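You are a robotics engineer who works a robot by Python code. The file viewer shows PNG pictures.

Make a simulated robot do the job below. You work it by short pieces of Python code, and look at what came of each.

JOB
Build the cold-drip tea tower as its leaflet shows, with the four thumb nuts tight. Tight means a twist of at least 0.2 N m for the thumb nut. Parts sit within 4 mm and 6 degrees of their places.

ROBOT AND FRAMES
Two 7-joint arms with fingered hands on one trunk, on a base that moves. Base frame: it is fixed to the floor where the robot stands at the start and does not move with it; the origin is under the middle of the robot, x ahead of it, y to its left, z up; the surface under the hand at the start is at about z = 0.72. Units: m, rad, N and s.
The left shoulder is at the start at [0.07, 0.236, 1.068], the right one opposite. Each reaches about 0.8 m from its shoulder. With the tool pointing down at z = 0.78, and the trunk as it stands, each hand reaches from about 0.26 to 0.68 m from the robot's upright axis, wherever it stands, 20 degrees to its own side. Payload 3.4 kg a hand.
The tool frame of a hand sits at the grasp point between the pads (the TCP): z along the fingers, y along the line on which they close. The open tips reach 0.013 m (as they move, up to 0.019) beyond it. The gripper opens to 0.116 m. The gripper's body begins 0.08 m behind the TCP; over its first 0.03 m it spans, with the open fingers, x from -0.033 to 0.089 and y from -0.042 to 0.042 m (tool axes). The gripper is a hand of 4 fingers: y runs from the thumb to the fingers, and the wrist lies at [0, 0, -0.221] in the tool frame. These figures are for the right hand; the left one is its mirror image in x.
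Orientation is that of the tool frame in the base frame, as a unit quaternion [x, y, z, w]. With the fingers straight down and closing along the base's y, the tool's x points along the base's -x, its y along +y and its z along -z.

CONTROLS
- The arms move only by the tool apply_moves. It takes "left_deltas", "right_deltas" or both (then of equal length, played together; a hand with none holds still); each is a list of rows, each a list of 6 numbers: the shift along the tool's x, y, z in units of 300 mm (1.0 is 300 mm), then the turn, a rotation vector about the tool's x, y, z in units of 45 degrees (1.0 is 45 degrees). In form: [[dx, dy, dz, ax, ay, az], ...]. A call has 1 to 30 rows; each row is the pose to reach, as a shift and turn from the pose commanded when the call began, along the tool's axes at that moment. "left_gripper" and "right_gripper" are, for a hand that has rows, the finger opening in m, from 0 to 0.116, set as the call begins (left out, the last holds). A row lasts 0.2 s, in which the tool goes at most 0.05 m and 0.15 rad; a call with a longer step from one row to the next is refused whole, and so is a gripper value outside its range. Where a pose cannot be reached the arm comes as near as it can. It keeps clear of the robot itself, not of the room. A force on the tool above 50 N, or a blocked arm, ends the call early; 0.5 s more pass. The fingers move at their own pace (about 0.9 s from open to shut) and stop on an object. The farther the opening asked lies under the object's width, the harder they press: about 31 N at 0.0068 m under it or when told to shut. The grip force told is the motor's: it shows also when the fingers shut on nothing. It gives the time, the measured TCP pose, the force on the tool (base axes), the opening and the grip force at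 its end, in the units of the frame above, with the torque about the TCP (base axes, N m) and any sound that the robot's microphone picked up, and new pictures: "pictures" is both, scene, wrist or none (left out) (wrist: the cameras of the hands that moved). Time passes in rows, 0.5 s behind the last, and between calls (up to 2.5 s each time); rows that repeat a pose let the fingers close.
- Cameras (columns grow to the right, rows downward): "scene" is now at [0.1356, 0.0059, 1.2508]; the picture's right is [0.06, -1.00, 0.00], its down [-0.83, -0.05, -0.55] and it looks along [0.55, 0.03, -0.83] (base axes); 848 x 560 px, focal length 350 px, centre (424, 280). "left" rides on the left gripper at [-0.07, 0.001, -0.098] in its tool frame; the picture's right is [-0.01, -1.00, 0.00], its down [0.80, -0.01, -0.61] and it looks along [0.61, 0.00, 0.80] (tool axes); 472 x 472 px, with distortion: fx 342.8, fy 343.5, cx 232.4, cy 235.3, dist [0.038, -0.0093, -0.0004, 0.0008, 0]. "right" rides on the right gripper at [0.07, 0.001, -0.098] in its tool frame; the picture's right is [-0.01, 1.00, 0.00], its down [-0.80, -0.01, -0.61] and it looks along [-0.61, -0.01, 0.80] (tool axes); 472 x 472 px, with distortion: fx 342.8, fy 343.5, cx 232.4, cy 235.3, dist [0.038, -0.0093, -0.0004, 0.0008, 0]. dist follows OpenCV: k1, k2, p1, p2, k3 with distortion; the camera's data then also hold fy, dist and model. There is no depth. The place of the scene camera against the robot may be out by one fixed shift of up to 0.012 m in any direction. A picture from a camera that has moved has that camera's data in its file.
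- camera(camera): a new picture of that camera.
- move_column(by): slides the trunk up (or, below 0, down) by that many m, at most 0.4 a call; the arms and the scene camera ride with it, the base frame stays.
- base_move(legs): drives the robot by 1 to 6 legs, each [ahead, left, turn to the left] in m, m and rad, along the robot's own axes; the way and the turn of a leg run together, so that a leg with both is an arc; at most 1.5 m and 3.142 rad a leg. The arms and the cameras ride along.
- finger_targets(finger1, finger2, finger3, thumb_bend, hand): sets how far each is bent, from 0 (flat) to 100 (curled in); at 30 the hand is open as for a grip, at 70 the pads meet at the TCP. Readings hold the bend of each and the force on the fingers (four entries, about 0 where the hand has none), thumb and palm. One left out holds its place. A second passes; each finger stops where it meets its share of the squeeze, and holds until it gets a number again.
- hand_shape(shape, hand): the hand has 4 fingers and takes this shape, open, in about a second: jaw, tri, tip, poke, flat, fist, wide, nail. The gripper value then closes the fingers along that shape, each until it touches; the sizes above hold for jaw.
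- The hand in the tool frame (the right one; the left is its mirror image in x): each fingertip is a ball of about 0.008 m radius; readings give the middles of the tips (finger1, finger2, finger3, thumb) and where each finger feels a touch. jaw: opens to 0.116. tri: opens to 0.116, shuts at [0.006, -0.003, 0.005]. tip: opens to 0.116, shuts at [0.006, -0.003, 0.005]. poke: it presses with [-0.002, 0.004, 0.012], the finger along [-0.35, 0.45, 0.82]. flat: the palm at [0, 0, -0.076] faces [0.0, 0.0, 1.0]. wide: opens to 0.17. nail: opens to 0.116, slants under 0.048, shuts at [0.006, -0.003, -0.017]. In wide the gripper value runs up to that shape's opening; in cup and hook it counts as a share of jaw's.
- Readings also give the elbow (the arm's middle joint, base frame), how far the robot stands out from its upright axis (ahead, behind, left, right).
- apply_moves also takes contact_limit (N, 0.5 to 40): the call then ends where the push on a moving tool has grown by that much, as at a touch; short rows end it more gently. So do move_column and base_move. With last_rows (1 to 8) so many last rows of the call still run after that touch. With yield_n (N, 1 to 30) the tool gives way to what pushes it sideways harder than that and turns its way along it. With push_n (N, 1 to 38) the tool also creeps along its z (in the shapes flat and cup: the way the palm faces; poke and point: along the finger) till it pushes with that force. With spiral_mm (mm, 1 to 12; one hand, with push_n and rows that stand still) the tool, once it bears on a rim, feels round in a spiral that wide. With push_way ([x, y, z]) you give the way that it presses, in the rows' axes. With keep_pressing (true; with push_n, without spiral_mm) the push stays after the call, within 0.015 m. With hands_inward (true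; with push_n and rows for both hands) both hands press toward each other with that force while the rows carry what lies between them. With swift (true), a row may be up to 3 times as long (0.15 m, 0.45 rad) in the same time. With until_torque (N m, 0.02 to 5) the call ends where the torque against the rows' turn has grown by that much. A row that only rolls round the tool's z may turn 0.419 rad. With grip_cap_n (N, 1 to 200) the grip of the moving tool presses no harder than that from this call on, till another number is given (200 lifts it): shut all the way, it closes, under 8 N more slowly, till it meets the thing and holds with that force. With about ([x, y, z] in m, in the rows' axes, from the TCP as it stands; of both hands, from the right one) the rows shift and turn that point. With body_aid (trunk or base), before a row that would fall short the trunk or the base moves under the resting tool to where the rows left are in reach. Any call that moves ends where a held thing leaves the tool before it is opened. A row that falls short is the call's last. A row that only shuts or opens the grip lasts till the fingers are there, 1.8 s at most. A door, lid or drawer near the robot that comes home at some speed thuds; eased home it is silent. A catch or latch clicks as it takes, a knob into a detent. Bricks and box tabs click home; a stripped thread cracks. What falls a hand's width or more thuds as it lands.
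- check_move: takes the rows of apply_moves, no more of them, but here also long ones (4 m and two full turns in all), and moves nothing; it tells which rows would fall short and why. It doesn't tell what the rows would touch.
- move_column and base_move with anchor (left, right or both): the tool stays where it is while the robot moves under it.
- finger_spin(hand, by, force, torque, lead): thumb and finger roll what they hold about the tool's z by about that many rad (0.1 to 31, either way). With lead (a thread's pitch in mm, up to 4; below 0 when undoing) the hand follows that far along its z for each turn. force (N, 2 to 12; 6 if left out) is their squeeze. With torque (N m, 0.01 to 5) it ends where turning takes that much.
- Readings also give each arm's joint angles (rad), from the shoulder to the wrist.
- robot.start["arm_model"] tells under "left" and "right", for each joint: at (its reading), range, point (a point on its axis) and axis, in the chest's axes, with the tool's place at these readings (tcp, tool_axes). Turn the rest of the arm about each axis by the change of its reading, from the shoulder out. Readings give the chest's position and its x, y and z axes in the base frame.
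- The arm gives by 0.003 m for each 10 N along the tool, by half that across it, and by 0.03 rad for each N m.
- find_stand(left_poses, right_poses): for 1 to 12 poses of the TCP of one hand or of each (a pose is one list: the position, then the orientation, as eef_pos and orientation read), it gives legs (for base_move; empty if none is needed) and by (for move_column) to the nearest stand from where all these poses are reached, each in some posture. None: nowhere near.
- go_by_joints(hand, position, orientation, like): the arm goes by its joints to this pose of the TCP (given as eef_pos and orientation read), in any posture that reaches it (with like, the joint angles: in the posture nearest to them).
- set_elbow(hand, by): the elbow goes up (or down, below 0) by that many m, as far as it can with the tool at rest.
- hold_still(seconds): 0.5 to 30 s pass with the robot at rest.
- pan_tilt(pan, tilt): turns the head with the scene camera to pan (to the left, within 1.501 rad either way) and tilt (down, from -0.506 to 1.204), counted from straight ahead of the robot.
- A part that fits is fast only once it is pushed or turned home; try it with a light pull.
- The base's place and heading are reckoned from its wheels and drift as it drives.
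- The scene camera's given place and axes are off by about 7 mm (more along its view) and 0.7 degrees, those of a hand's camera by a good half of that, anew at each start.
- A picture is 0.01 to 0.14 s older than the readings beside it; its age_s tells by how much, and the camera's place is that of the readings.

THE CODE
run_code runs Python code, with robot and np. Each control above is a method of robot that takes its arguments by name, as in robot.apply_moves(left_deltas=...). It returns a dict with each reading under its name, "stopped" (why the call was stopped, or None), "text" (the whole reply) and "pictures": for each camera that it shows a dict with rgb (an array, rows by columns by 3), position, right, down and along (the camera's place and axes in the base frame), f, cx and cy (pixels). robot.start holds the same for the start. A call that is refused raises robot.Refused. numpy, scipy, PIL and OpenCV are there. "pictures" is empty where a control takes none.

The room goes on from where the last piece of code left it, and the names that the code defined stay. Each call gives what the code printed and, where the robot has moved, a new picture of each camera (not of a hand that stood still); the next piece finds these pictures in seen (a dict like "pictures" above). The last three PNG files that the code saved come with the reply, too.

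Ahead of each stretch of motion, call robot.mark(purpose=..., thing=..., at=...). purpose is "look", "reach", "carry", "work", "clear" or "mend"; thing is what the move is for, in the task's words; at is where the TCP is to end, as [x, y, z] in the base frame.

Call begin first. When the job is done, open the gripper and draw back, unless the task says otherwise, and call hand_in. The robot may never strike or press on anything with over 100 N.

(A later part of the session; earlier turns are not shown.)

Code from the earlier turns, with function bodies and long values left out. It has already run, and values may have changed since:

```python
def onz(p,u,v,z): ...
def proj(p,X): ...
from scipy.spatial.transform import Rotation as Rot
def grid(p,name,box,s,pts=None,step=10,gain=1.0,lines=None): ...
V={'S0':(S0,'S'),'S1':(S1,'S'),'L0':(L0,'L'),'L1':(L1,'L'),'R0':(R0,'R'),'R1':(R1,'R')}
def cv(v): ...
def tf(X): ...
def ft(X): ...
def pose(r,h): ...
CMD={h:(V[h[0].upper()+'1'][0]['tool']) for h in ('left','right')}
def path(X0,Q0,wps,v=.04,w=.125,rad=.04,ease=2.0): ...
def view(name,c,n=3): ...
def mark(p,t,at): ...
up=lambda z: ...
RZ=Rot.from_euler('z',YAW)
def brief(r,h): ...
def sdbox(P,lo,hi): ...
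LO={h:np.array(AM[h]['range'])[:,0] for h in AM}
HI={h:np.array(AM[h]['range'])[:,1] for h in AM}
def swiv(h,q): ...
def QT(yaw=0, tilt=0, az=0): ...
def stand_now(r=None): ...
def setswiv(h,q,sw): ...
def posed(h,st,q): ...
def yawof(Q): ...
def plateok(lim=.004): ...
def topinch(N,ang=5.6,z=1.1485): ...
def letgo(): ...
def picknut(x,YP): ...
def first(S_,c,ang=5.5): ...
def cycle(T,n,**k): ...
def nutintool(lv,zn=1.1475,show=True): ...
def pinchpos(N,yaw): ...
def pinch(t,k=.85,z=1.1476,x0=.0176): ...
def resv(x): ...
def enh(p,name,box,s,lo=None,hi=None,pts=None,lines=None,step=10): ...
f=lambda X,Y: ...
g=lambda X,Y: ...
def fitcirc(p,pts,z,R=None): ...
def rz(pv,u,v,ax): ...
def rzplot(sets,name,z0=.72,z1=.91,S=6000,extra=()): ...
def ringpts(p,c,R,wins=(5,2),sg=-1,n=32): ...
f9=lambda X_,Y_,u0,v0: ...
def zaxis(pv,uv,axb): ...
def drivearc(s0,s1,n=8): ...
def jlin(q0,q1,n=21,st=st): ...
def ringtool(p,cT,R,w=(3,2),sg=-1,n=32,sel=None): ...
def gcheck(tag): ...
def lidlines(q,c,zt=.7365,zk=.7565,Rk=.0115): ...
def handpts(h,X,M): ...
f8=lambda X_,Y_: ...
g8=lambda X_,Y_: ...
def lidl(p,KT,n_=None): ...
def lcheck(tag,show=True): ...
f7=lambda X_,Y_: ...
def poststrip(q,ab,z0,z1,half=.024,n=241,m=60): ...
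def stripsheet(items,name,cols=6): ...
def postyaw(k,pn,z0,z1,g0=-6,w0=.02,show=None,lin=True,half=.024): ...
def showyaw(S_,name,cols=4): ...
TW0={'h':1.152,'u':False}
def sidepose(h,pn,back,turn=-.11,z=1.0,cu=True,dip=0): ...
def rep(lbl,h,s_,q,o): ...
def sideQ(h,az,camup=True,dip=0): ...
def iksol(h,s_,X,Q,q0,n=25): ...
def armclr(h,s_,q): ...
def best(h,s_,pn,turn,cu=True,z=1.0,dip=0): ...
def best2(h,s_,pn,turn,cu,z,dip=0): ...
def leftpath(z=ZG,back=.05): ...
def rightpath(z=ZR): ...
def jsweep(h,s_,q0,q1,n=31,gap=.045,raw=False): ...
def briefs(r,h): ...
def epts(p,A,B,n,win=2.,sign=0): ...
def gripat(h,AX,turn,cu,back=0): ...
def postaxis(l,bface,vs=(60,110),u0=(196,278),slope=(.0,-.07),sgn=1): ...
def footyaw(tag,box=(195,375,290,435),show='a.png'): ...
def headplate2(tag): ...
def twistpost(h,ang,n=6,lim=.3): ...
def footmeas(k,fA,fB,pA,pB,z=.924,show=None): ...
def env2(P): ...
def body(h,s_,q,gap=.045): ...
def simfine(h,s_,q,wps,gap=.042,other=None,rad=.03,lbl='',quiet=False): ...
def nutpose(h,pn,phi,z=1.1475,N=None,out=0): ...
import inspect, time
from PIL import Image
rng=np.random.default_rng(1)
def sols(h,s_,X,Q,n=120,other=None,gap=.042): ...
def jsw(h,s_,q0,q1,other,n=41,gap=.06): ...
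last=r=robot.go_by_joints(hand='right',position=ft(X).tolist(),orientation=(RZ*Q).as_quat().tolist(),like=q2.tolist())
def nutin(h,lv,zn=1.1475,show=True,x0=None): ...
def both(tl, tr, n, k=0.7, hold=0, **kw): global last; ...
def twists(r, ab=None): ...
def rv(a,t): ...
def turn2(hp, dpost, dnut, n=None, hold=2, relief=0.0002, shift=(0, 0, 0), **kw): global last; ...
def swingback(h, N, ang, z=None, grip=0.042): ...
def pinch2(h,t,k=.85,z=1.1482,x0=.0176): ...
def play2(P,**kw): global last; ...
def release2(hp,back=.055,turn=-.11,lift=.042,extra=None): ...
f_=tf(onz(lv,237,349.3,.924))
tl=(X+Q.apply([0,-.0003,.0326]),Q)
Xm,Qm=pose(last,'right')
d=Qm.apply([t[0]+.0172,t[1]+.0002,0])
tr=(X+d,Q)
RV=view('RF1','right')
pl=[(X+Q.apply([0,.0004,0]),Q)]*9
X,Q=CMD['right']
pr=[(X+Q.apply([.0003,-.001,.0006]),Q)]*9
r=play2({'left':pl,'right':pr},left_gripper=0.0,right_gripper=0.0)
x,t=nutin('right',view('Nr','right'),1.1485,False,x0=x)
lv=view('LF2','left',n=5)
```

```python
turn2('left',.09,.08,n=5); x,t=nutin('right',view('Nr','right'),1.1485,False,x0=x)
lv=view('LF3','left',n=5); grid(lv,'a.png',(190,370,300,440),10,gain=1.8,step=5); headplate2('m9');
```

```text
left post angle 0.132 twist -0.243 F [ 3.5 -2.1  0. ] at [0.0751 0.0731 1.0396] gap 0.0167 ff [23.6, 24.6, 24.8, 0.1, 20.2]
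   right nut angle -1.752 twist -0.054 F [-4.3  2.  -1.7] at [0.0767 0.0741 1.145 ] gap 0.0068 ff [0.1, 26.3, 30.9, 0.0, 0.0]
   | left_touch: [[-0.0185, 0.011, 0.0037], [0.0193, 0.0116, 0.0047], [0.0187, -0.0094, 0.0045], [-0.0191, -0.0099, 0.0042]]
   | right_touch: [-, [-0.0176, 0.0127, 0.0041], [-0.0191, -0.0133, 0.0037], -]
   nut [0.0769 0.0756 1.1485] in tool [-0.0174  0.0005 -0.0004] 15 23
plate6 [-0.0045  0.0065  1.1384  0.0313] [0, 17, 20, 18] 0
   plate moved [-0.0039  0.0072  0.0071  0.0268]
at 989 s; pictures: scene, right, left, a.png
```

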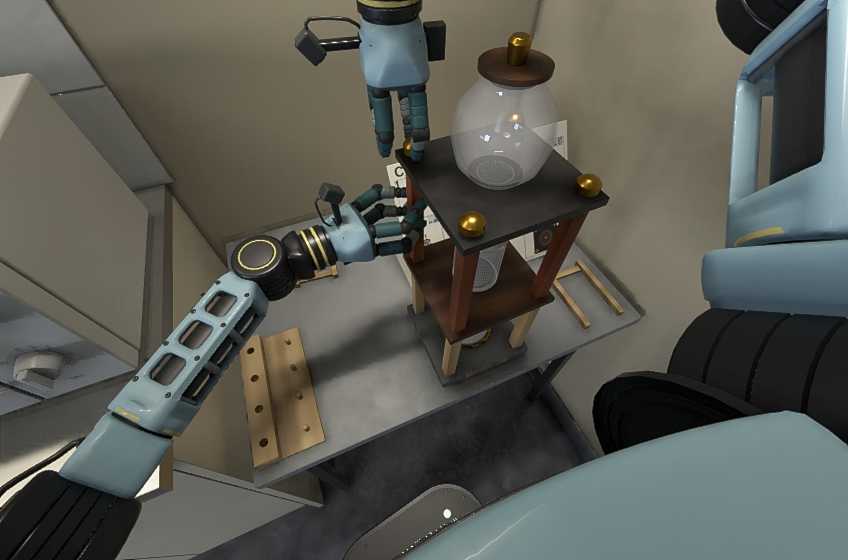

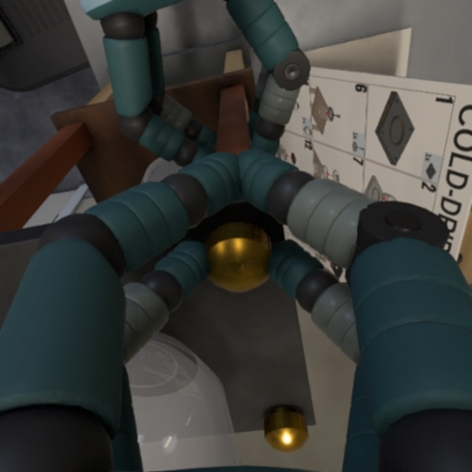

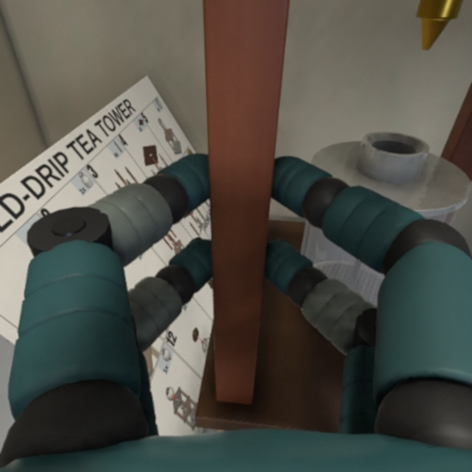

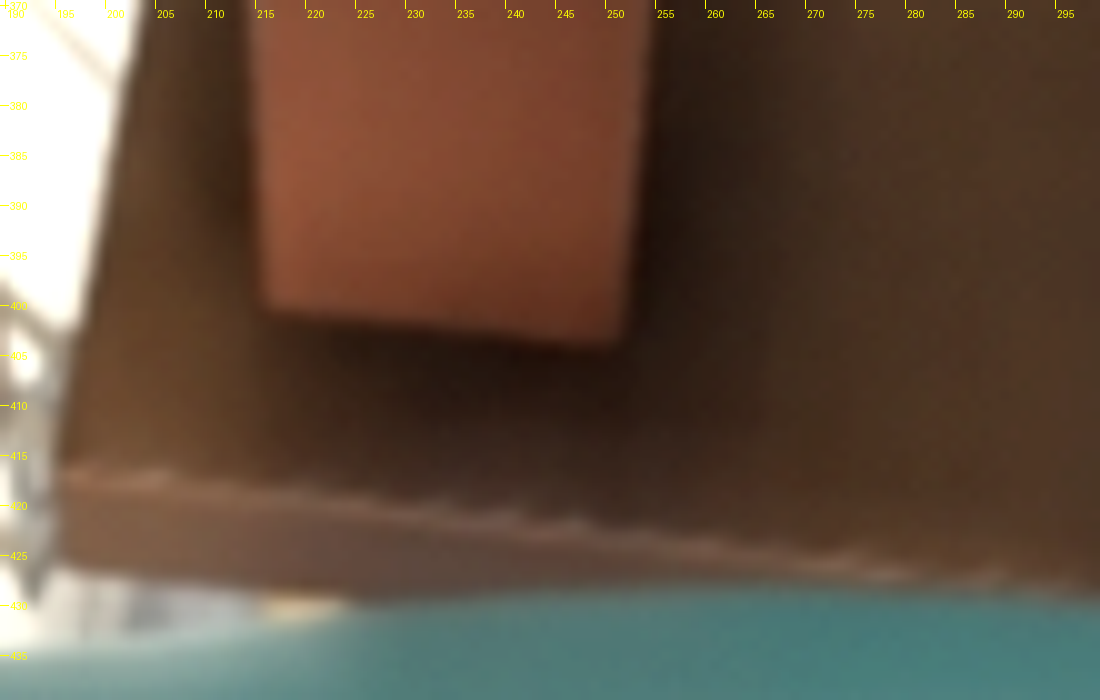

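```python
turn2('left',-.045,-.55,n=14); x,t=nutin('right',view('Nr','right'),1.1485,False,x0=x); headplate2('m10');
```

```text
left post angle 0.090 twist -0.112 F [0.4 0.7 0.4] at [0.0743 0.0739 1.0397] gap 0.0167 ff [21.7, 25.7, 25.8, 0.1, 20.9]
   right nut angle -2.292 twist 0.176 F [ 1.  -0.8  0. ] at [0.074  0.0766 1.1454] gap 0.0068 ff [0.0, 29.9, 28.7, 0.0, 0.0]
   | left_touch: [[-0.0189, 0.0099, 0.004], [0.0196, 0.01, 0.0044], [0.0188, -0.0098, 0.0041], [-0.018, -0.0099, 0.0044]]
   | right_touch: [-, [-0.0197, 0.0135, 0.0035], [-0.0173, -0.0132, 0.0036], -]
   nut [0.0751 0.0761 1.1485] in tool [-0.018   0.0007 -0.0001] 16 24
plate6 [-0.0019 -0.0003  1.1313  0.0149] [15, 20, 21, 18] 2
   plate moved [-0.0013  0.0004  0.0001  0.0104]
at 998 s; pictures: scene, right, left
```

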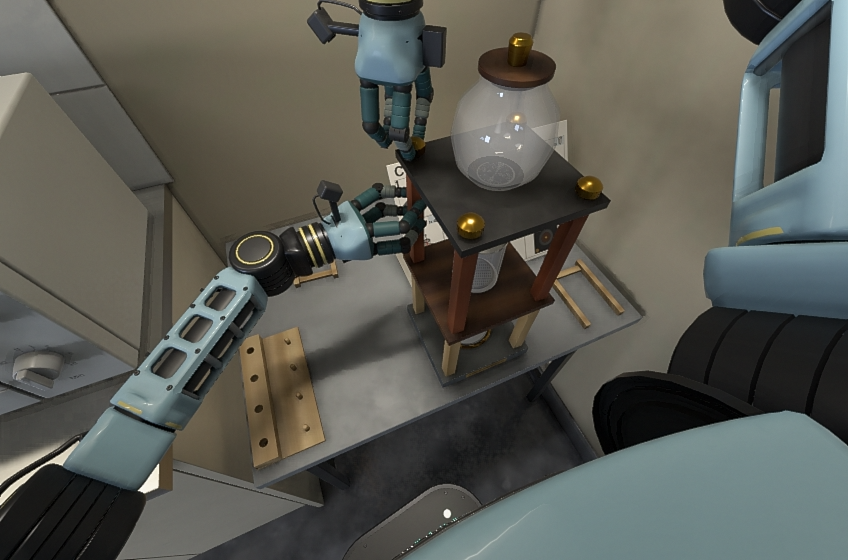

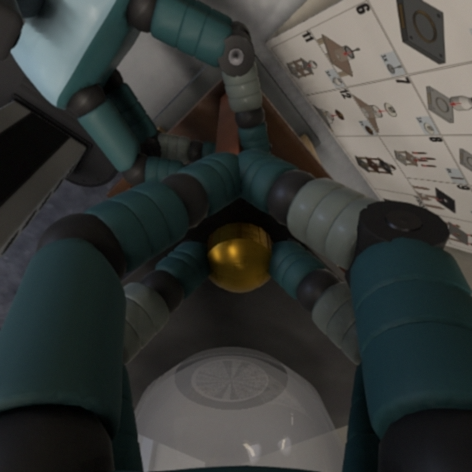

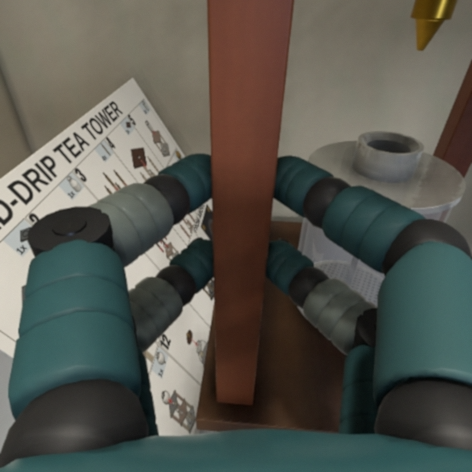

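```python
turn2('left',0,-.45,n=15,until_torque=.13); x,t=nutin('right',view('Nr','right'),1.1485,False,x0=x); print(last['right_ft_torque']); headplate2('m11');
```

```text
left post angle 0.091 twist -0.149 F [2.1 0.  0.1] at [0.0743 0.0735 1.0396] gap 0.0165 ff [22.0, 25.4, 25.8, 0.1, 19.6]
   right nut angle -2.735 twist 0.304 F [-0.4 -0.5  0.1] at [0.0749 0.0752 1.1442] gap 0.0068 ff [0.0, 30.3, 30.1, 0.0, 0.1]
   | left_touch: [[-0.0189, 0.0099, 0.0036], [0.0192, 0.0098, 0.0035], [0.0195, -0.0099, 0.0037], [-0.0192, -0.0099, 0.0039]]
   | right_touch: [-, [-0.0187, 0.0132, 0.0041], [-0.0175, -0.0124, 0.0044], -]
   nut [0.0748 0.0767 1.1485] in tool [-0.0181 -0.0014 -0.0006] 13 24
[0.0, 0.02, 0.31]
plate6 [-0.002  -0.0003  1.1313  0.0106] [15, 18, 19, 19] 2
   plate moved [-0.0014  0.0004  0.0001  0.0062]
at 1009 s; pictures: scene, right
```

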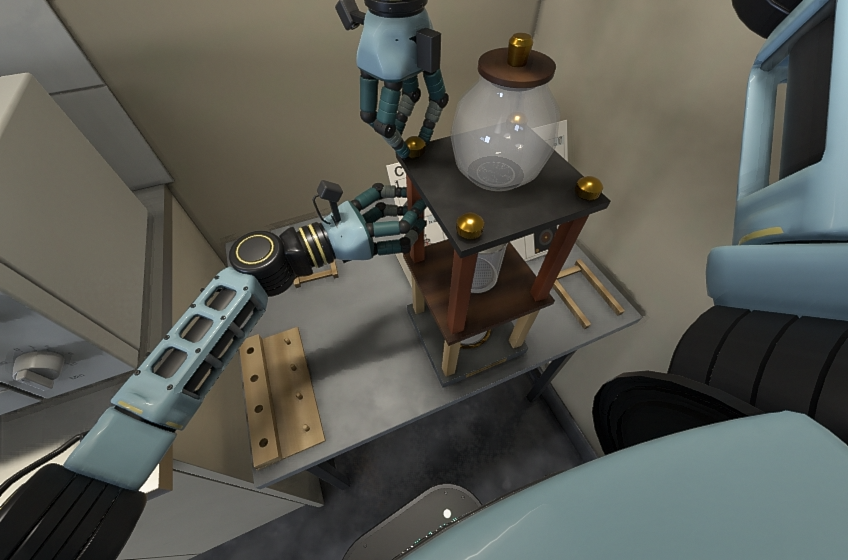

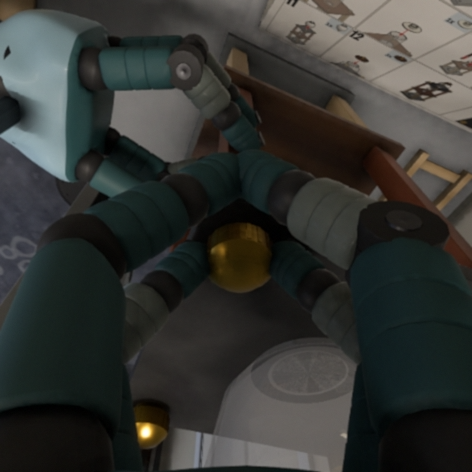

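```python
mark('clear','thumb nut (far left) and its upper post',CMD['right'][0]+up(.042))
r=release2('left',back=.055,turn=.05); briefs(r,'left'); brief(r,'right')
RV=view('RF7','right',n=5); lv=view('LF7','left',n=5); headplate2('m12')
for z0,z1 in((.94,.98),(.98,1.02),(1.02,1.06)): print(np.round(postyaw('RF7','FL',z0,z1,g0=-2,lin=False),1))
grid(lv,'a.png',(190,290,300,360),10,gain=1.8,step=5)
```

```text
left t 1012.8 tab [0.0706 0.1322 1.0401] turn 0.048 dip 0.003 roll -0.001 F [-0.3  0.7  0.4] T [0.01 0.   0.02] gap 0.0422 ff [0.1, 0.0, 0.1, 0.1, 0.0, 0.0]
   q [0.81, 0.157, -1.004, 1.265, 2.234, -0.827, 0.105] elbow [-0.19   0.533  1.039] chest 1.218 stopped None
right t 1012.8 tab [0.093  0.0817 1.1894] lean [ 0.004 -0.001] yaw -2.745 F [-0.7, -0.4, 0.4] T [-0.02, -0.02, -0.01] gap 0.0425 ff [0.1, 0.0, 0.0, 0.0, 0.0, 0.0]
   q [2.409, 0.707, -2.145, 1.511, 2.164, -1.644, 1.969] elbow(tab) [-0.141 -0.116  1.373] chest [-0.0124, 0.3003, 1.218]
plate6 [-0.0007 -0.0007  1.1311  0.007 ] [15, 20, 19, 19] 3
   plate moved [-0.0002 -0.     -0.0001  0.0025]
[ 3.6 20.8  1. ]
[ 2.9 20.7  0.9]
[ 2.1 20.5  0.8]
at 1013 s; pictures: scene, right, left, a.png
```

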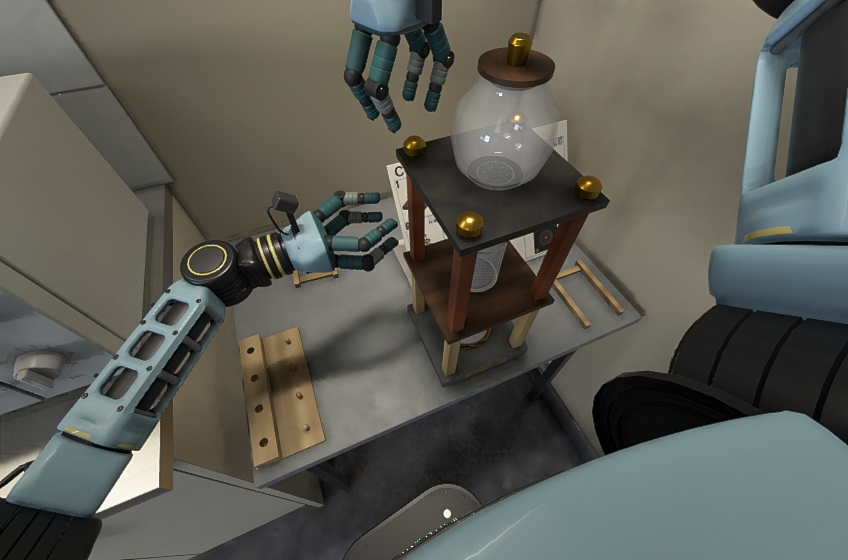

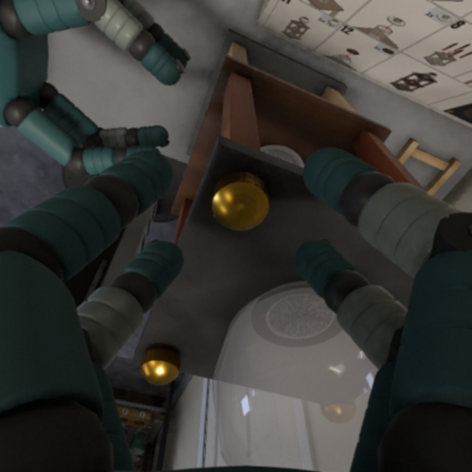

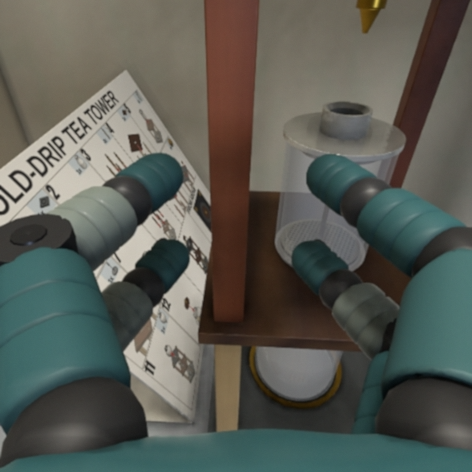

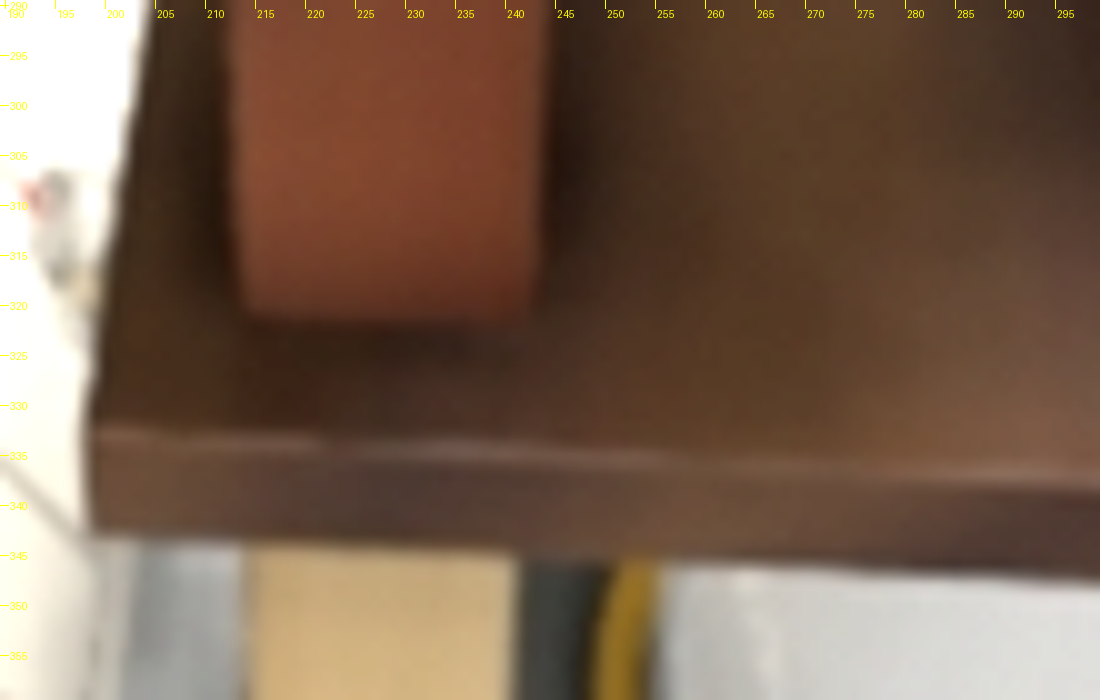

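```python
print(TW0); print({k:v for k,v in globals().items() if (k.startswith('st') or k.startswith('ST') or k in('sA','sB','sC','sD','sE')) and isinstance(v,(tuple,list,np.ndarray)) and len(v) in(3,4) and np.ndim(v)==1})
print(last['stands out'] if 'stands out' in last else [k for k in last])
```

```text
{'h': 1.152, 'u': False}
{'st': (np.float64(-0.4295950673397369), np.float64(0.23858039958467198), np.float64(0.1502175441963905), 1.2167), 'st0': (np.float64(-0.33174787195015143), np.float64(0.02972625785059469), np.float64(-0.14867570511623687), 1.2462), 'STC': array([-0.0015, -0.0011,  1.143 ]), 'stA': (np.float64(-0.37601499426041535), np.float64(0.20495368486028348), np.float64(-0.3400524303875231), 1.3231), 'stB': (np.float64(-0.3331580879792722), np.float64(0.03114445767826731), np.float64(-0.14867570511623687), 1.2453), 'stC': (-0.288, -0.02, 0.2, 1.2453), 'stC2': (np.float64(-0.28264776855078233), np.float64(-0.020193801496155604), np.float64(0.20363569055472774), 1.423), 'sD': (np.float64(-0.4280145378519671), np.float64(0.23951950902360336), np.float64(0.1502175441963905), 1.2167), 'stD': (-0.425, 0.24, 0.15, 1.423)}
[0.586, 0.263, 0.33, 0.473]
at 1013 s; pictures: none, as the robot has not moved
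```

```python
sE=(-.35,.06,-.1,1.28)
for h,lbl,(X,Q) in (('left','NR nut',nutpose('left','NR',.05)),('left','FR nut',nutpose('left','FR',.05)),('right','NR post',sidepose('right','NR',0,0,1.02)),('right','FR post',sidepose('right','FR',0,0,1.02)),('right','NR post cd',sidepose('right','NR',0,0,1.02,False)),('right','FR post cd',sidepose('right','FR',0,0,1.02,False))):
    print(lbl,X.round(3)); prev=None
    for sw,jl,c,cg,q in sols(h,sE,X,Q,n=100):
        if jl>.12 and c>0 and (prev is None or np.abs(q-prev).max()>.3): print('  sw %.2f jl %.2f clr %.3f armglobe %.3f'%(sw,jl,c,cg),q.round(2),posed(h,sE,q)[2][1].round(2)); prev=q
```

```text
NR nut [-0.086 -0.091  1.148]
  sw -0.15 jl 0.18 clr 0.032 armglobe 0.033 [ 1.58 -0.16 -1.31  1.71  1.62 -1.82  1.24] [0.   0.19 1.29]
  sw 0.97 jl 0.22 clr 0.032 armglobe 0.098 [ 2.46 -0.18 -1.89  1.71  2.48 -1.12  0.88] [-0.09  0.19  1.48]
  sw -0.17 jl 0.17 clr 0.032 armglobe 0.032 [ 1.57 -0.16 -1.3   1.71 -1.53  1.84 -1.9 ] [-0.    0.19  1.29]
  sw 0.48 jl 0.29 clr 0.032 armglobe 0.077 [ 2.08 -0.11 -1.64  1.71 -1.08  1.39 -2.02] [-0.03  0.21  1.41]
FR nut [ 0.09  -0.089  1.148]
  sw -0.23 jl 0.17 clr 0.031 armglobe 0.031 [ 1.58 -0.15 -1.28  1.14  1.46 -1.84  2.21] [0.   0.19 1.29]
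  sw 0.21 jl 0.28 clr 0.031 armglobe 0.051 [ 1.83 -0.12 -1.62  1.14  1.84 -1.61  2.19] [-0.01  0.2   1.35]
  sw 0.68 jl 0.23 clr 0.031 armglobe 0.064 [ 2.09 -0.17 -1.97  1.14  2.25 -1.4   2.08] [-0.03  0.19  1.4 ]
  sw -0.17 jl 0.20 clr 0.031 armglobe 0.034 [ 1.62 -0.14 -1.33  1.14 -1.62  1.8  -0.93] [0.  0.2 1.3]
  sw 0.26 jl 0.28 clr 0.031 armglobe 0.052 [ 1.86 -0.12 -1.65  1.14 -1.26  1.59 -0.96] [-0.01  0.2   1.36]
  sw 0.85 jl 0.19 clr 0.031 armglobe 0.068 [ 2.18 -0.22 -2.09  1.14 -0.74  1.34 -1.12] [-0.04  0.18  1.42]
NR post [-0.075 -0.08   1.02 ]
  sw -1.36 jl 0.13 clr 0.041 armglobe 0.241 [-0.33  0.07  0.26  1.99  1.76 -1.88  0.12] [-0.37 -0.2   1.01]
  sw -0.96 jl 0.43 clr 0.041 armglobe 0.241 [-0.39  0.41  0.08  1.99  1.98 -1.58  0.03] [-0.38 -0.29  1.04]
FR post [ 0.075 -0.08   1.02 ]
  sw -1.01 jl 0.47 clr 0.035 armglobe 0.230 [ 0.22  0.43 -0.21  1.44  2.03 -1.54  0.02] [-0.23 -0.3   1.04]
NR post cd [-0.075 -0.08   1.02 ]
  sw -1.24 jl 0.22 clr 0.041 armglobe 0.241 [-0.35  0.18  0.21  1.99 -1.32  1.79  0.1 ] [-0.37 -0.23  1.02]
  sw -0.87 jl 0.49 clr 0.028 armglobe 0.241 [-0.39  0.49  0.04  1.99 -1.1   1.52 -0.  ] [-0.38 -0.3   1.05]
FR post cd [ 0.075 -0.08   1.02 ]
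  sw -1.24 jl 0.34 clr 0.039 armglobe 0.221 [ 0.2   0.28 -0.04  1.44 -1.29  1.67  0.07] [-0.23 -0.26  1.03]
at 1013 s; pictures: none, as the robot has not moved
```

```python
sD=stand_now(); qL=np.array(last['left_joint angles']); qR=np.array(last['right_joint angles'])
def sim2(s_,qs,P,gap=.043,lbl='',pr=True):
    # both arms along table-frame rows
    n=max(len(p) for p in P.values()); qs=dict(qs); out={h:{} for h in qs}; arm=9; R2=Rot.from_euler('z',s_[2]).as_matrix(); o=np.array([s_[0],s_[1],s_[3]])
    for i in range(n):
        B={}
        for h in qs:
            O=out[h]
            if h in P:
                X,Q=P[h][min(i,len(P[h])-1)]; qs[h],e=iksol(h,s_,X,Q,qs[h],n=5); O['err']=max(O.get('err',0),e)
            q=qs[h]; O['jl']=min(O.get('jl',9),np.minimum(q-LO[h],HI[h]-q).min()); Pp,R_,_=body(h,s_,q,gap); B[h]=(Pp,R_)
            for k,v in env2(Pp).items(): O[k]=min(O.get(k,9),(v-R_).min())
            loc=(Pp[16:]-o)@R2; O['chest']=min(O.get('chest',9),(np.minimum(sdbox(loc,[-.1,-.16,-.15],[.13,.16,.09]),np.linalg.norm(loc-[.03,0,.2],axis=1)-.11)-R_[16:]).min())
        arm=min(arm,(np.linalg.norm(B['left'][0][:,None]-B['right'][0][None],axis=2)-B['left'][1][:,None]-B['right'][1][None]).min())
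    if pr:
        for h in qs: print('  ',lbl,h,' '.join('%s %.3f'%kv for kv in out[h].items() if kv[1]<.06 or kv[0]=='jl'),qs[h].round(2),'E',posed(h,s_,qs[h])[2][1].round(2),'sw %.2f'%swiv(h,qs[h]))
        print('      arms apart %.3f rows %d'%(arm,n))
    return qs
def tp(h,s_,q,wps,**kw): X,Q,_=posed(h,s_,q); return path(X,Q,wps,**kw)
wR1=[((.055,.135,1.20),QT(-2.15)),((-.05,.14,1.205),QT(-1.45)),((-.155,.07,1.205),QT(-.7)),((-.175,-.06,1.20),QT(-.1))]
for end in((-.05,.27,1.19),(-.08,.25,1.21),(-.02,.29,1.21)):
  wL1=[((.05,.2,1.04),sideQ('left',-np.pi/2,True,.35)),((.0,.28,1.09),sideQ('left',-np.pi/2,True,1.0)),(end,QT(-1.6))]
  qs=sim2(sD,{'left':qL,'right':qR},{'left':tp('left',sD,qL,wL1,v=.02,w=.08),'right':tp('right',sD,qR,wR1,v=.03)},lbl='1')
```

```text
1 left err 0.000 jl 0.195 micro 0.029 plates 0.059 posts 0.041 handle 0.006 [ 1.96  0.2  -1.38  1.59  1.97 -1.81  1.3 ] E [-0.15  0.55  1.33] sw 0.13
   1 right jl 0.000 plates 0.049 posts 0.052 globe 0.033 chest 0.036 [ 2.97  1.46 -2.11  2.45  2.36 -1.99 -0.2 ] E [-0.26 -0.25  1.27] sw -0.11
      arms apart 0.086 rows 24
   1 left err 0.000 jl 0.181 micro 0.029 plates 0.059 posts 0.041 handle 0.006 [ 2.01  0.15 -1.34  1.61  2.04 -1.83  1.39] E [-0.15  0.53  1.34] sw 0.16
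   1 right jl 0.000 plates 0.049 posts 0.052 globe 0.033 chest 0.036 [ 2.97  1.46 -2.11  2.45  2.36 -1.99 -0.2 ] E [-0.26 -0.25  1.27] sw -0.11
      arms apart 0.086 rows 24
   1 left err 0.000 jl 0.140 micro 0.029 plates 0.059 posts 0.041 handle 0.006 [ 1.98  0.21 -1.38  1.46  1.96 -1.87  1.17] E [-0.15  0.55  1.33] sw 0.10
   1 right jl 0.000 plates 0.049 posts 0.052 globe 0.033 chest 0.036 [ 2.97  1.46 -2.11  2.45  2.36 -1.99 -0.2 ] E [-0.26 -0.25  1.27] sw -0.11
      arms apart 0.086 rows 24
at 1013 s; pictures: none, as the robot has not moved
```

```python
PL,RL,_=body('left',sD,qL,.043)
for zc in(1.218,1.27):
  sE=(-.35,.06,-.1,zc); print('chest',zc)
  # right: transit posture as it shall be at the new stand
  for ta,tb,tz,tn in((-.19,-.085,1.03,-.12),(-.17,-.09,1.03,-.3),(-.17,-.10,1.03,-.5),(-.2,-.06,1.03,-.2)):
    Qt_=sideQ('right',np.pi/2+tn); qT,e=iksol('right',sE,np.array([ta,tb,tz]),Qt_,[-.6,.2,.2,2.1,1.8,-1.7,.1]); qT=setswiv('right',qT,-1.15)
    print(' transit',ta,tb,tn,qT.round(2),'at D',posed('right',sD,qT)[0].round(3),'E at E',posed('right',sE,qT)[2][1].round(2))
    for end in(((-.155,.06,1.21),QT(-.7)),((-.17,.02,1.21),QT(-.7))):
        q1=sim2(sD,{'left':qL,'right':qR},{'right':tp('right',sD,qR,wR1[:2]+[end],v=.03)},pr=False)['right']
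        s,tr=jsw('right',sD,q1,qT,(PL,RL),gap=.043); print('     ',q1.round(2),s,jsweep('right',sD,q1,qT)[:20])
```

```text
chest 1.218
 transit -0.19 -0.085 -0.12 [-0.59 -0.03  0.49  2.1   1.95 -1.93  0.05] at D [-0.176  0.117  0.975] E at E [-0.43 -0.17  0.98]
      [ 2.53  1.21 -1.64  2.37  2.43 -1.88  0.56] plates -0.068 posts -0.060 globe -0.048 cyl -0.033 chest 0.041 arm 0.058 dev 0.13 sink 0.000 
      [ 2.59  1.38 -1.63  2.41  2.46 -2.    0.51] plates -0.060 posts -0.051 globe -0.048 cyl -0.027 chest 0.037 arm 0.063 dev 0.13 sink 0.000 
 transit -0.17 -0.09 -0.3 [-0.62 -0.11  0.55  2.1   1.93 -1.91  0.  ] at D [-0.17   0.111  0.968] E at E [-0.44 -0.15  0.98]
      [ 2.53  1.21 -1.64  2.37  2.43 -1.88  0.56] plates -0.070 posts -0.067 globe -0.048 cyl -0.036 chest 0.041 arm 0.056 dev 0.14 sink -0.000
      [ 2.59  1.38 -1.63  2.41  2.46 -2.    0.51] plates -0.062 posts -0.055 globe -0.048 cyl -0.032 chest 0.037 arm 0.060 dev 0.14 sink 0.000 
 transit -0.17 -0.1 -0.5 [-0.65 -0.3   0.71  2.1   1.9  -2.01 -0.09] at D [-0.189  0.095  0.957] E at E [-0.44 -0.11  0.99]
      [ 2.53  1.21 -1.64  2.37  2.43 -1.88  0.56] plates -0.072 posts -0.073 globe -0.048 cyl -0.031 chest 0.041 arm 0.057 dev 0.15 sink 0.000 
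      [ 2.59  1.38 -1.63  2.41  2.46 -2.    0.51] plates -0.073 posts -0.066 globe -0.048 cyl -0.024 chest 0.036 arm 0.061 dev 0.16 sink -0.000
 transit -0.2 -0.06 -0.2 [-0.71 -0.11  0.44  2.1   1.9  -2.01 -0.09] at D [-0.225  0.136  0.958] E at E [-0.46 -0.15  0.99]
      [ 2.53  1.21 -1.64  2.37  2.43 -1.88  0.56] plates -0.071 posts -0.063 globe -0.025 cyl -0.036 chest 0.041 arm 0.052 dev 0.12 sink 0.000 
      [ 2.59  1.38 -1.63  2.41  2.46 -2.    0.51] plates -0.062 posts -0.053 globe -0.032 cyl -0.034 chest 0.037 arm 0.058 dev 0.12 sink 0.000 
chest 1.27
 transit -0.19 -0.085 -0.12 [-0.78 -0.15  0.49  2.33  1.81 -2.01 -0.  ] at D [-0.236  0.138  0.978] E at E [-0.47 -0.14  1.06]
      [ 2.53  1.21 -1.64  2.37  2.43 -1.88  0.56] plates -0.069 posts -0.064 globe -0.021 cyl 0.008 chest 0.040 dev 0.12 sink 0.000 
      [ 2.59  1.38 -1.63  2.41  2.46 -2.    0.51] plates -0.060 posts -0.051 globe -0.024 cyl 0.009 chest 0.036 dev 0.11 sink 0.000 
 transit -0.17 -0.09 -0.3 [-0.78 -0.29  0.56  2.35  1.76 -1.97 -0.02] at D [-0.216  0.138  0.978] E at E [-0.47 -0.1   1.06]
      [ 2.53  1.21 -1.64  2.37  2.43 -1.88  0.56] plates -0.067 posts -0.072 globe -0.023 cyl 0.014 chest 0.033 dev 0.14 sink -0.000
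      [ 2.59  1.38 -1.63  2.41  2.46 -2.    0.51] plates -0.067 posts -0.062 globe -0.026 cyl 0.015 chest 0.035 dev 0.14 sink 0.000 
 transit -0.17 -0.1 -0.5 [-0.9  -0.4   0.62  2.39  1.79 -1.88 -0.11] at D [-0.213  0.128  0.978] E at E [-0.48 -0.07  1.09]
      [ 2.53  1.21 -1.64  2.37  2.43 -1.88  0.56] plates -0.072 posts -0.076 globe -0.022 cyl 0.011 chest 0.025 dev 0.16 sink 0.000 
      [ 2.59  1.38 -1.63  2.41  2.46 -2.    0.51] plates -0.066 posts -0.066 globe -0.018 cyl 0.023 chest 0.027 dev 0.16 sink 0.000 
 transit -0.2 -0.06 -0.2 [-0.89 -0.31  0.46  2.4   1.71 -2.01 -0.09] at D [-0.252  0.16   0.978] E at E [-0.49 -0.09  1.08]
      [ 2.53  1.21 -1.64  2.37  2.43 -1.88  0.56] plates -0.073 posts -0.073 globe -0.018 cyl 0.018 chest 0.030 dev 0.12 sink 0.000 
      [ 2.59  1.38 -1.63  2.41  2.46 -2.    0.51] plates -0.066 posts -0.057 globe -0.006 cyl 0.027 chest 0.032 dev 0.12 sink 0.000
at 1013 s; pictures: none, as the robot has not moved
```

```python
def swivsweep(h,s_,q,sw1,other=None,gap=.043):
    out={'jl':9}; s0=swiv(h,q); R2=Rot.from_euler('z',s_[2]).as_matrix(); o=np.array([s_[0],s_[1],s_[3]])
    for sw in np.linspace(s0,sw1,12):
        q=setswiv(h,q,sw); out['jl']=min(out['jl'],np.minimum(q-LO[h],HI[h]-q).min()); P,R_,_=body(h,s_,q,gap)
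        for k,v in env2(P).items(): out[k]=min(out.get(k,9),(v-R_).min())
        loc=(P[5:]-o)@R2; out['chest']=min(out.get('chest',9),(sdbox(loc,[-.1,-.13,-.15],[.13,.13,.09])-R_[5:]).min())
    print('   swivel %.2f -> %.2f'%(s0,swiv(h,q)),' '.join('%s %.3f'%kv for kv in out.items() if kv[1]<.06 or kv[0]=='jl'),q.round(2),'E',posed(h,s_,q)[2][1].round(2)); return q
SQ=lambda tn,dip=0: sideQ('right',np.pi/2+tn,True,dip)
for lbl,w in dict(
  a=[((.055,.135,1.20),QT(-2.15)),((-.05,.14,1.205),QT(-1.55)),((-.155,.10,1.20),SQ(0,1.35)),((-.18,.08,1.10),SQ(-.1,.7)),((-.18,.08,1.0),SQ(-.15,0))],
  b=[((.055,.135,1.20),QT(-2.15)),((-.05,.14,1.205),QT(-1.55)),((-.155,.10,1.20),SQ(0,1.35)),((-.18,.04,1.12),SQ(-.1,.7)),((-.18,0.,1.03),SQ(-.15,0))],
  c=[((.055,.135,1.20),QT(-2.15)),((-.05,.14,1.205),QT(-1.55)),((-.155,.10,1.20),SQ(0,1.25)),((-.175,.07,1.17),SQ(-.1,.6)),((-.175,0.03,1.10),SQ(-.15,0))]).items():
    qs=sim2(sD,{'left':qL,'right':qR},{'right':tp('right',sD,qR,w,v=.03)},lbl=lbl)
    swivsweep('right',sD,qs['right'],-1.15)
```

```text
a left jl 0.558 plates 0.056 posts 0.036 handle 0.060 [ 0.81  0.16 -1.    1.26  2.23 -0.83  0.1 ] E [-0.19  0.53  1.04] sw -0.77
   a right jl 0.034 plates -0.016 posts 0.000 globe 0.013 cyl 0.051 chest 0.059 [ 1.59  2.2  -2.51  2.31  2.83 -1.05 -0.73] E [-0.43 -0.23  1.19] sw 0.37
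      arms apart 0.080 rows 27
   swivel 0.37 -> 0.20 jl 0.001 plates 0.057 posts 0.050 [ 1.74  2.34 -2.56  2.31  2.67 -1.11 -0.57] E [-0.46 -0.22  1.16]
   b left jl 0.558 plates 0.056 posts 0.036 handle 0.060 [ 0.81  0.16 -1.    1.26  2.23 -0.83  0.1 ] E [-0.19  0.53  1.04] sw -0.77
   b right jl 0.053 plates -0.002 posts 0.017 globe 0.004 [ 1.59  2.38 -2.27  2.18  2.81 -1.37 -0.55] E [-0.47 -0.21  1.2 ] sw 0.29
      arms apart 0.080 rows 27
   swivel 0.29 -> -0.01 jl 0.000 posts 0.042 [ 1.85  2.57 -2.32  2.18  2.61 -1.48 -0.31] E [-0.5  -0.18  1.14]
   c left jl 0.558 plates 0.056 posts 0.036 handle 0.060 [ 0.81  0.16 -1.    1.26  2.23 -0.83  0.1 ] E [-0.19  0.53  1.04] sw -0.77
   c right err 0.040 jl 0.027 plates 0.006 posts 0.036 globe 0.029 [ 1.62  2.53 -2.08  2.41  2.82 -1.33 -0.28] E [-0.5  -0.19  1.19] sw 0.08
      arms apart 0.080 rows 26
   swivel 0.08 -> 0.00 jl 0.000 plates 0.026 posts 0.053 [ 1.7   2.57 -2.1   2.41  2.77 -1.35 -0.22] E [-0.51 -0.18  1.17]
at 1013 s; pictures: none, as the robot has not moved
```

```python
def clrq(h,s_,q,other=None,gap=.043):
    R2=Rot.from_euler('z',s_[2]).as_matrix(); o=np.array([s_[0],s_[1],s_[3]]); P,R_,X=body(h,s_,q,gap)
    c=min((v-R_).min() for v in env2(P).values()); loc=(P[16:]-o)@R2
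    c=min(c,(np.minimum(sdbox(loc,[-.1,-.16,-.15],[.13,.16,.09]),np.linalg.norm(loc-[.03,0,.2],axis=1)-.11)-R_[16:]).min())
    if other is not None: c=min(c,(np.linalg.norm(P[:,None]-other[0][None],axis=2)-R_[:,None]-other[1][None]).min())
    return c
def segclr(h,s_,q0,q1,other,n=13,stop=-1):
    c=9
    for t in (np.array([6,3,9,1,11,2,10,4,8,5,7,0,12])/12 if n==13 else np.linspace(0,1,n)):
        c=min(c,clrq(h,s_,q0+t*(q1-q0),other))
        if c<stop: break
    return c
t0=time.time()
sE=(-.35,.06,-.1,sD[3])
qT,e=iksol('right',sE,np.array([-.19,-.085,1.02]),SQ(-.12),[-.6,.2,.2,2.1,1.8,-1.7,.1]); qT=setswiv('right',qT,-1.05); print(qT.round(2),posed('right',sD,qT)[0].round(3),clrq('right',sD,qT,(PL,RL)),clrq('right',sE,qT),posed('right',sE,qT)[2].round(2))
q1=sim2(sD,{'left':qL,'right':qR},{'right':tp('right',sD,qR,wR1[:2]+[((-.15,.08,1.21),QT(-.9))],v=.03)})['right']
best=(-9,None); qm=(q1+qT)/2
for i in range(1500):
    c_=best[1] if best[1] is not None and i>200 else qm; s_=.5 if i<200 else (.25 if i<700 else .1)
    q=np.clip(c_+rng.normal(0,s_,7),LO['right']+.1,HI['right']-.1)
    pen=.004*(np.abs(q-q1).sum()+np.abs(q-qT).sum()-np.abs(q1-qT).sum())
    c=clrq('right',sD,q,(PL,RL))
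    if c-pen<best[0]: continue
    c=min(segclr('right',sD,q1,q,(PL,RL),stop=best[0]+pen),segclr('right',sD,q,qT,(PL,RL),stop=best[0]+pen))
    if c-pen>best[0]: best=(c-pen,q,c)
    if time.time()-t0>100: break
print(i,best,posed('right',sD,best[1])[0].round(3))
for a,b in((q1,best[1]),(best[1],qT)): print(jsw('right',sD,a,b,(PL,RL),gap=.043)[0],jsweep('right',sD,a,b)[:20])
```

```text
[-0.81 -0.1   0.52  2.46  1.92 -1.95  0.13] [-0.236  0.138  1.02 ] 0.019038945524235112 0.018780093184484082 [[-0.3  -0.18  1.22]
 [-0.48 -0.15  1.01]
 [-0.22 -0.3   1.02]]
    left jl 0.558 plates 0.056 posts 0.036 handle 0.060 [ 0.81  0.16 -1.    1.26  2.23 -0.83  0.1 ] E [-0.19  0.53  1.04] sw -0.77
    right err 0.000 jl 0.175 plates 0.049 posts 0.052 globe 0.033 [ 2.54  1.13 -1.67  2.34  2.43 -1.82  0.78] E [-0.21 -0.2   1.33] sw 0.20
      arms apart 0.080 rows 17
1499 (np.float64(0.013794816092015487), array([-0.6991,  0.9871,  1.1342,  2.4133,  2.4517, -1.9071,  0.2692]), np.float64(0.018921371744150973)) [-0.193  0.013  1.125]
plates 0.023 posts 0.039 globe 0.020 chest 0.045 dev 0.05 sink 0.000 
plates 0.018 posts 0.029 globe 0.065 chest 0.019 dev 0.04 sink 0.001
at 1013 s; pictures: none, as the robot has not moved
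```

```python
def track(h,s_,q,wps,gap=.043,other=None):
    X,Q,_=posed(h,s_,q); c=9; jl=9; er=0
    for X1,Q1 in path(X,Q,wps,v=.025,w=.12,rad=.03,ease=0):
        q,e=iksol(h,s_,X1,Q1,q,n=3); er=max(er,e); jl=min(jl,np.minimum(q-LO[h],HI[h]-q).min()); c=min(c,clrq(h,s_,q,other,gap))
    return q,c,jl,er
t0=time.time(); res=[]
starts={}
for end in((-.15,.08),(-.165,.03),(-.13,.12),(-.18,.1)):
    starts[end]=sim2(sD,{'left':qL,'right':qR},{'right':tp('right',sD,qR,wR1[:2]+[((*end,1.21),QT(-.9))],v=.03)},pr=False)['right']
for zc in(1.30,1.36,1.42):
    sE=(-.35,.06,-.1,zc); sD2=(*sD[:3],zc); arc=drivearc(sD2,sE,6)
    X,Q=sidepose('right','NR',.028,-.12,1.03); qg,e=iksol('right',sE,X,Q,[-.3,.2,.2,1.9,1.8,-1.7,.1]); qg=setswiv('right',qg,-1.2)
    qf,c,jl,er=track('right',sE,qg,[sidepose('right','FR',.028,-.12,1.03),sidepose('right','FR',0,-.12,1.03),sidepose('right','FR',0,.12,1.03)])
    print(zc,'grip',qg.round(2),'FR',qf.round(2),'%.3f %.2f %.4f'%(c,jl,er),posed('right',sE,qf)[2][1].round(2))
    for i in range(60):
        T=np.array([rng.uniform(-.22,-.15),rng.uniform(-.16,-.03),rng.uniform(.98,1.2)]); tn=rng.uniform(-1.2,0); dp=rng.uniform(-.2,.9)
        qT,c1,jl,er=track('right',sE,qg,[((-.14,-.112,1.03),SQ(-.2)),(T,SQ(tn,dp))])
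        if er>.002 or jl<.05: continue
        c2=min(clrq('right',s_,qT) for s_ in arc)
        if c2<.025: continue
        for end,q1 in starts.items():
            c3=segclr('right',sD2,q1,qT,None,stop=0); res.append((min(c2,c3),c1,c2,c3,jl,zc,*end,*T,tn,dp,qT))
print(time.time()-t0); res.sort(key=lambda t:-t[0])
for t in res[:14]: print(np.round(t[:13],3),t[13].round(2))
```

```text
1.3 grip [-0.42  0.13  0.33  1.99  1.83 -1.79  0.05] FR [ 0.31  0.18  0.02  1.27  1.74 -1.87  0.02] 0.005 0.14 0.0000 [-0.2  -0.24  1.05]
1.36 grip [-0.39  0.12  0.29  1.77  1.76 -1.81 -0.14] FR [ 0.36  0.15  0.02  1.01  1.64 -1.88 -0.21] 0.005 0.12 0.0000 [-0.19 -0.24  1.12]
1.42 grip [-0.32  0.12  0.26  1.51  1.69 -1.82 -0.34] FR [ 0.53  0.14 -0.    0.52  1.53 -1.88 -0.53] 0.005 0.13 0.0000 [-0.15 -0.24  1.2 ]
10.52794361114502
[ 0.03   0.015  0.035  0.03   0.063  1.42  -0.165  0.03  -0.164 -0.093  1.118 -0.669  0.151] [-1.09 -0.33  0.44  2.33  1.69 -1.53 -0.32]
[ 0.017  0.015  0.065  0.017  0.147  1.42  -0.18   0.1   -0.198 -0.078  0.997 -0.334  0.596] [-1.   -0.09  0.26  2.22  1.17 -1.42 -0.31]
[ 0.016  0.015  0.035  0.016  0.063  1.42  -0.15   0.08  -0.164 -0.093  1.118 -0.669  0.151] [-1.09 -0.33  0.44  2.33  1.69 -1.53 -0.32]
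[ 0.016  0.015  0.065  0.016  0.147  1.42  -0.13   0.12  -0.198 -0.078  0.997 -0.334  0.596] [-1.   -0.09  0.26  2.22  1.17 -1.42 -0.31]
[ 0.016  0.015  0.029  0.016  0.163  1.42  -0.165  0.03  -0.153 -0.09   1.039 -0.551  0.472] [-0.99 -0.19  0.33  2.28  1.31 -1.39 -0.22]
[ 0.015  0.015  0.029  0.015  0.163  1.42  -0.15   0.08  -0.153 -0.09   1.039 -0.551  0.472] [-0.99 -0.19  0.33  2.28  1.31 -1.39 -0.22]
[ 0.015  0.015  0.065  0.015  0.147  1.42  -0.15   0.08  -0.198 -0.078  0.997 -0.334  0.596] [-1.   -0.09  0.26  2.22  1.17 -1.42 -0.31]
[ 0.014  0.015  0.029  0.014  0.163  1.42  -0.18   0.1   -0.153 -0.09   1.039 -0.551  0.472] [-0.99 -0.19  0.33  2.28  1.31 -1.39 -0.22]
[ 0.012  0.015  0.029  0.012  0.163  1.42  -0.13   0.12  -0.153 -0.09   1.039 -0.551  0.472] [-0.99 -0.19  0.33  2.28  1.31 -1.39 -0.22]
[ 0.012  0.015  0.065  0.012  0.147  1.42  -0.165  0.03  -0.198 -0.078  0.997 -0.334  0.596] [-1.   -0.09  0.26  2.22  1.17 -1.42 -0.31]
[ 0.009  0.015  0.035  0.009  0.063  1.42  -0.18   0.1   -0.164 -0.093  1.118 -0.669  0.151] [-1.09 -0.33  0.44  2.33  1.69 -1.53 -0.32]
[ 0.008  0.015  0.051  0.008  0.094  1.42  -0.13   0.12  -0.175 -0.142  0.985 -0.701  0.868] [-1.06 -0.21  0.32  2.35  0.92 -1.23 -0.03]
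[ 0.006  0.015  0.051  0.006  0.094  1.42  -0.15   0.08  -0.175 -0.142  0.985 -0.701  0.868] [-1.06 -0.21  0.32  2.35  0.92 -1.23 -0.03]
[ 0.006  0.015  0.051  0.006  0.094  1.42  -0.165  0.03  -0.175 -0.142  0.985 -0.701  0.868] [-1.06 -0.21  0.32  2.35  0.92 -1.23 -0.03]
at 1013 s; pictures: none, as the robot has not moved
```

```python
pts=np.array([[a,b,z] for a in(-.72,-.85) for b in(-.1,.1,.3) for z in(0,.5)]); sc=[]
for k,(p,c) in V.items():
    try:
        q=cv(k); P=np.array([ft(x) for x in pts]); d=(P-q['position'])@q['along']; uv=proj(q,P); H,W=q['rgb'].shape[:2]
        ok=(d>.1)&(uv[:,0]>0)&(uv[:,0]<W)&(uv[:,1]>0)&(uv[:,1]<H)&(np.linalg.norm(P-q['position'],axis=1)<d*(1.45 if c!='S' else 1.8))
        if ok.any(): sc.append((ok.sum(),k,c,tf(q['position']).round(2),RZ.inv().apply(q['along']).round(2)))
    except Exception as e: pass
sc.sort(key=lambda t:-t[0]); print(len(V))
for s in sc[:12]: print(s)
print(tf([0,0,0]))
```

```text
314
(np.int64(12), 'L0', 'L', array([0.08, 0.37, 1.13]), array([-0.6 , -0.1 , -0.79]))
(np.int64(12), 'L1', 'L', array([0.08, 0.37, 1.35]), array([-0.6 , -0.11, -0.79]))
(np.int64(12), 'L2', 'L', array([0.12, 0.24, 0.99]), array([-0.61, -0.01, -0.8 ]))
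(np.int64(12), 'L3', 'L', array([0.08, 0.  , 0.98]), array([-0.61, -0.01, -0.79]))
(np.int64(12), 'L4', 'L', array([0.07, 0.  , 0.96]), array([-0.61, -0.01, -0.79]))
(np.int64(12), 'N8', 'L', array([ 0.15, -0.1 ,  1.25]), array([-0.58,  0.19, -0.79]))
(np.int64(12), 'N9', 'L', array([ 0.15, -0.1 ,  1.25]), array([-0.58,  0.19, -0.79]))
(np.int64(12), 'N10', 'L', array([ 0.16, -0.1 ,  1.25]), array([-0.58,  0.2 , -0.79]))
(np.int64(12), 'N11', 'L', array([ 0.18, -0.1 ,  1.25]), array([-0.58,  0.2 , -0.79]))
(np.int64(12), 'N12', 'L', array([ 0.18, -0.11,  1.28]), array([-0.57,  0.2 , -0.79]))
(np.int64(12), 'N13', 'L', array([ 0.15, -0.08,  1.25]), array([-0.61,  0.05, -0.79]))
(np.int64(12), 'N14', 'L', array([ 0.15, -0.08,  1.25]), array([-0.61,  0.05, -0.79]))
[-0.3686 -0.0557  0.    ]
at 1013 s; pictures: none, as the robot has not moved
```

```python
print([(s[1],s[0]) for s in sc[:60]])
ims=[]
for k in('L1','L0','RF7'):
    q=cv(k); ln=[]
    for z in(0,):
        for a0 in(-.7,-.85,-1.0):
            ln.append(proj(q,np.array([ft([a0,b,z]) for b in np.linspace(-.2,.5,15)])))
    grid(q,'/tmp/q.png',(0,0,472,472),1.5,step=50,gain=1.7,lines=ln); ims.append(np.array(Image.open('/tmp/q.png')))
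Image.fromarray(np.hstack(ims)).save('a.png')
```

```text
[('L0', np.int64(12)), ('L1', np.int64(12)), ('L2', np.int64(12)), ('L3', np.int64(12)), ('L4', np.int64(12)), ('N8', np.int64(12)), ('N9', np.int64(12)), ('N10', np.int64(12)), ('N11', np.int64(12)), ('N12', np.int64(12)), ('N13', np.int64(12)), ('N14', np.int64(12)), ('Ntmp', np.int64(12)), ('N35', np.int64(12)), ('N36', np.int64(12)), ('N37', np.int64(12)), ('N38', np.int64(12)), ('Nc', np.int64(12)), ('N39', np.int64(12)), ('N40', np.int64(12)), ('N47', np.int64(12)), ('N55', np.int64(12)), ('N56', np.int64(12)), ('N57', np.int64(12)), ('Nr', np.int64(12)), ('N61', np.int64(12)), ('N73', np.int64(12)), ('N74', np.int64(12)), ('N75', np.int64(12)), ('N76', np.int64(12)), ('N77', np.int64(12)), ('N78', np.int64(12)), ('RF0', np.int64(12)), ('RF1', np.int64(12)), ('RF7', np.int64(12)), ('N34', np.int64(11)), ('N53', np.int64(11)), ('N54', np.int64(11)), ('N4', np.int64(10)), ('N5', np.int64(10)), ('N6', np.int64(10)), ('N7', np.int64(10)), ('N33', np.int64(10)), ('N46', np.int64(10)), ('N60', np.int64(10)), ('N41', np.int64(9)), ('N43', np.int64(9)), ('N44', np.int64(9)), ('N45', np.int64(9)), ('N59', np.int64(6)), ('L29', np.int64(5)), ('L26', np.int64(4)), ('L78', np.int64(3)), ('L80', np.int64(3)), ('L81', np.int64(3)), ('L82', np.int64(3)), ('L83', np.int64(3)), ('L88', np.int64(3)), ('L89', np.int64(3)), ('L90', np.int64(3))]
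at 1013 s; pictures: q.png
```

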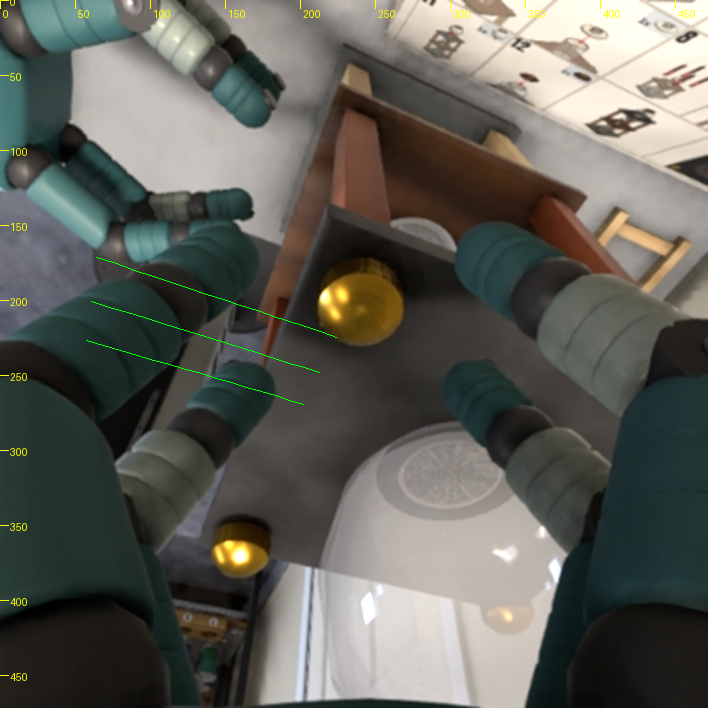

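```python
ims=[]
for k in('L1','L0','N12'):
    q=cv(k); ln=[proj(q,np.array([ft([a0,b,0]) for b in np.linspace(-.2,.5,15)])) for a0 in(-.7,-.85,-1.0)]
    grid(q,'/tmp/q.jpg',(0,0,472,472),1.5,step=50,gain=1.7,lines=ln); ims.append(np.array(Image.open('/tmp/q.jpg')))
Image.fromarray(np.hstack(ims)).save('back.png')
```

```text
at 1013 s; pictures: none, as the robot has not moved
```

```python
for im,n_ in zip(ims,'abc'): Image.fromarray(im).save(n_+'.png')
```

```text
at 1013 s; pictures: a.png, b.png, c.png
```

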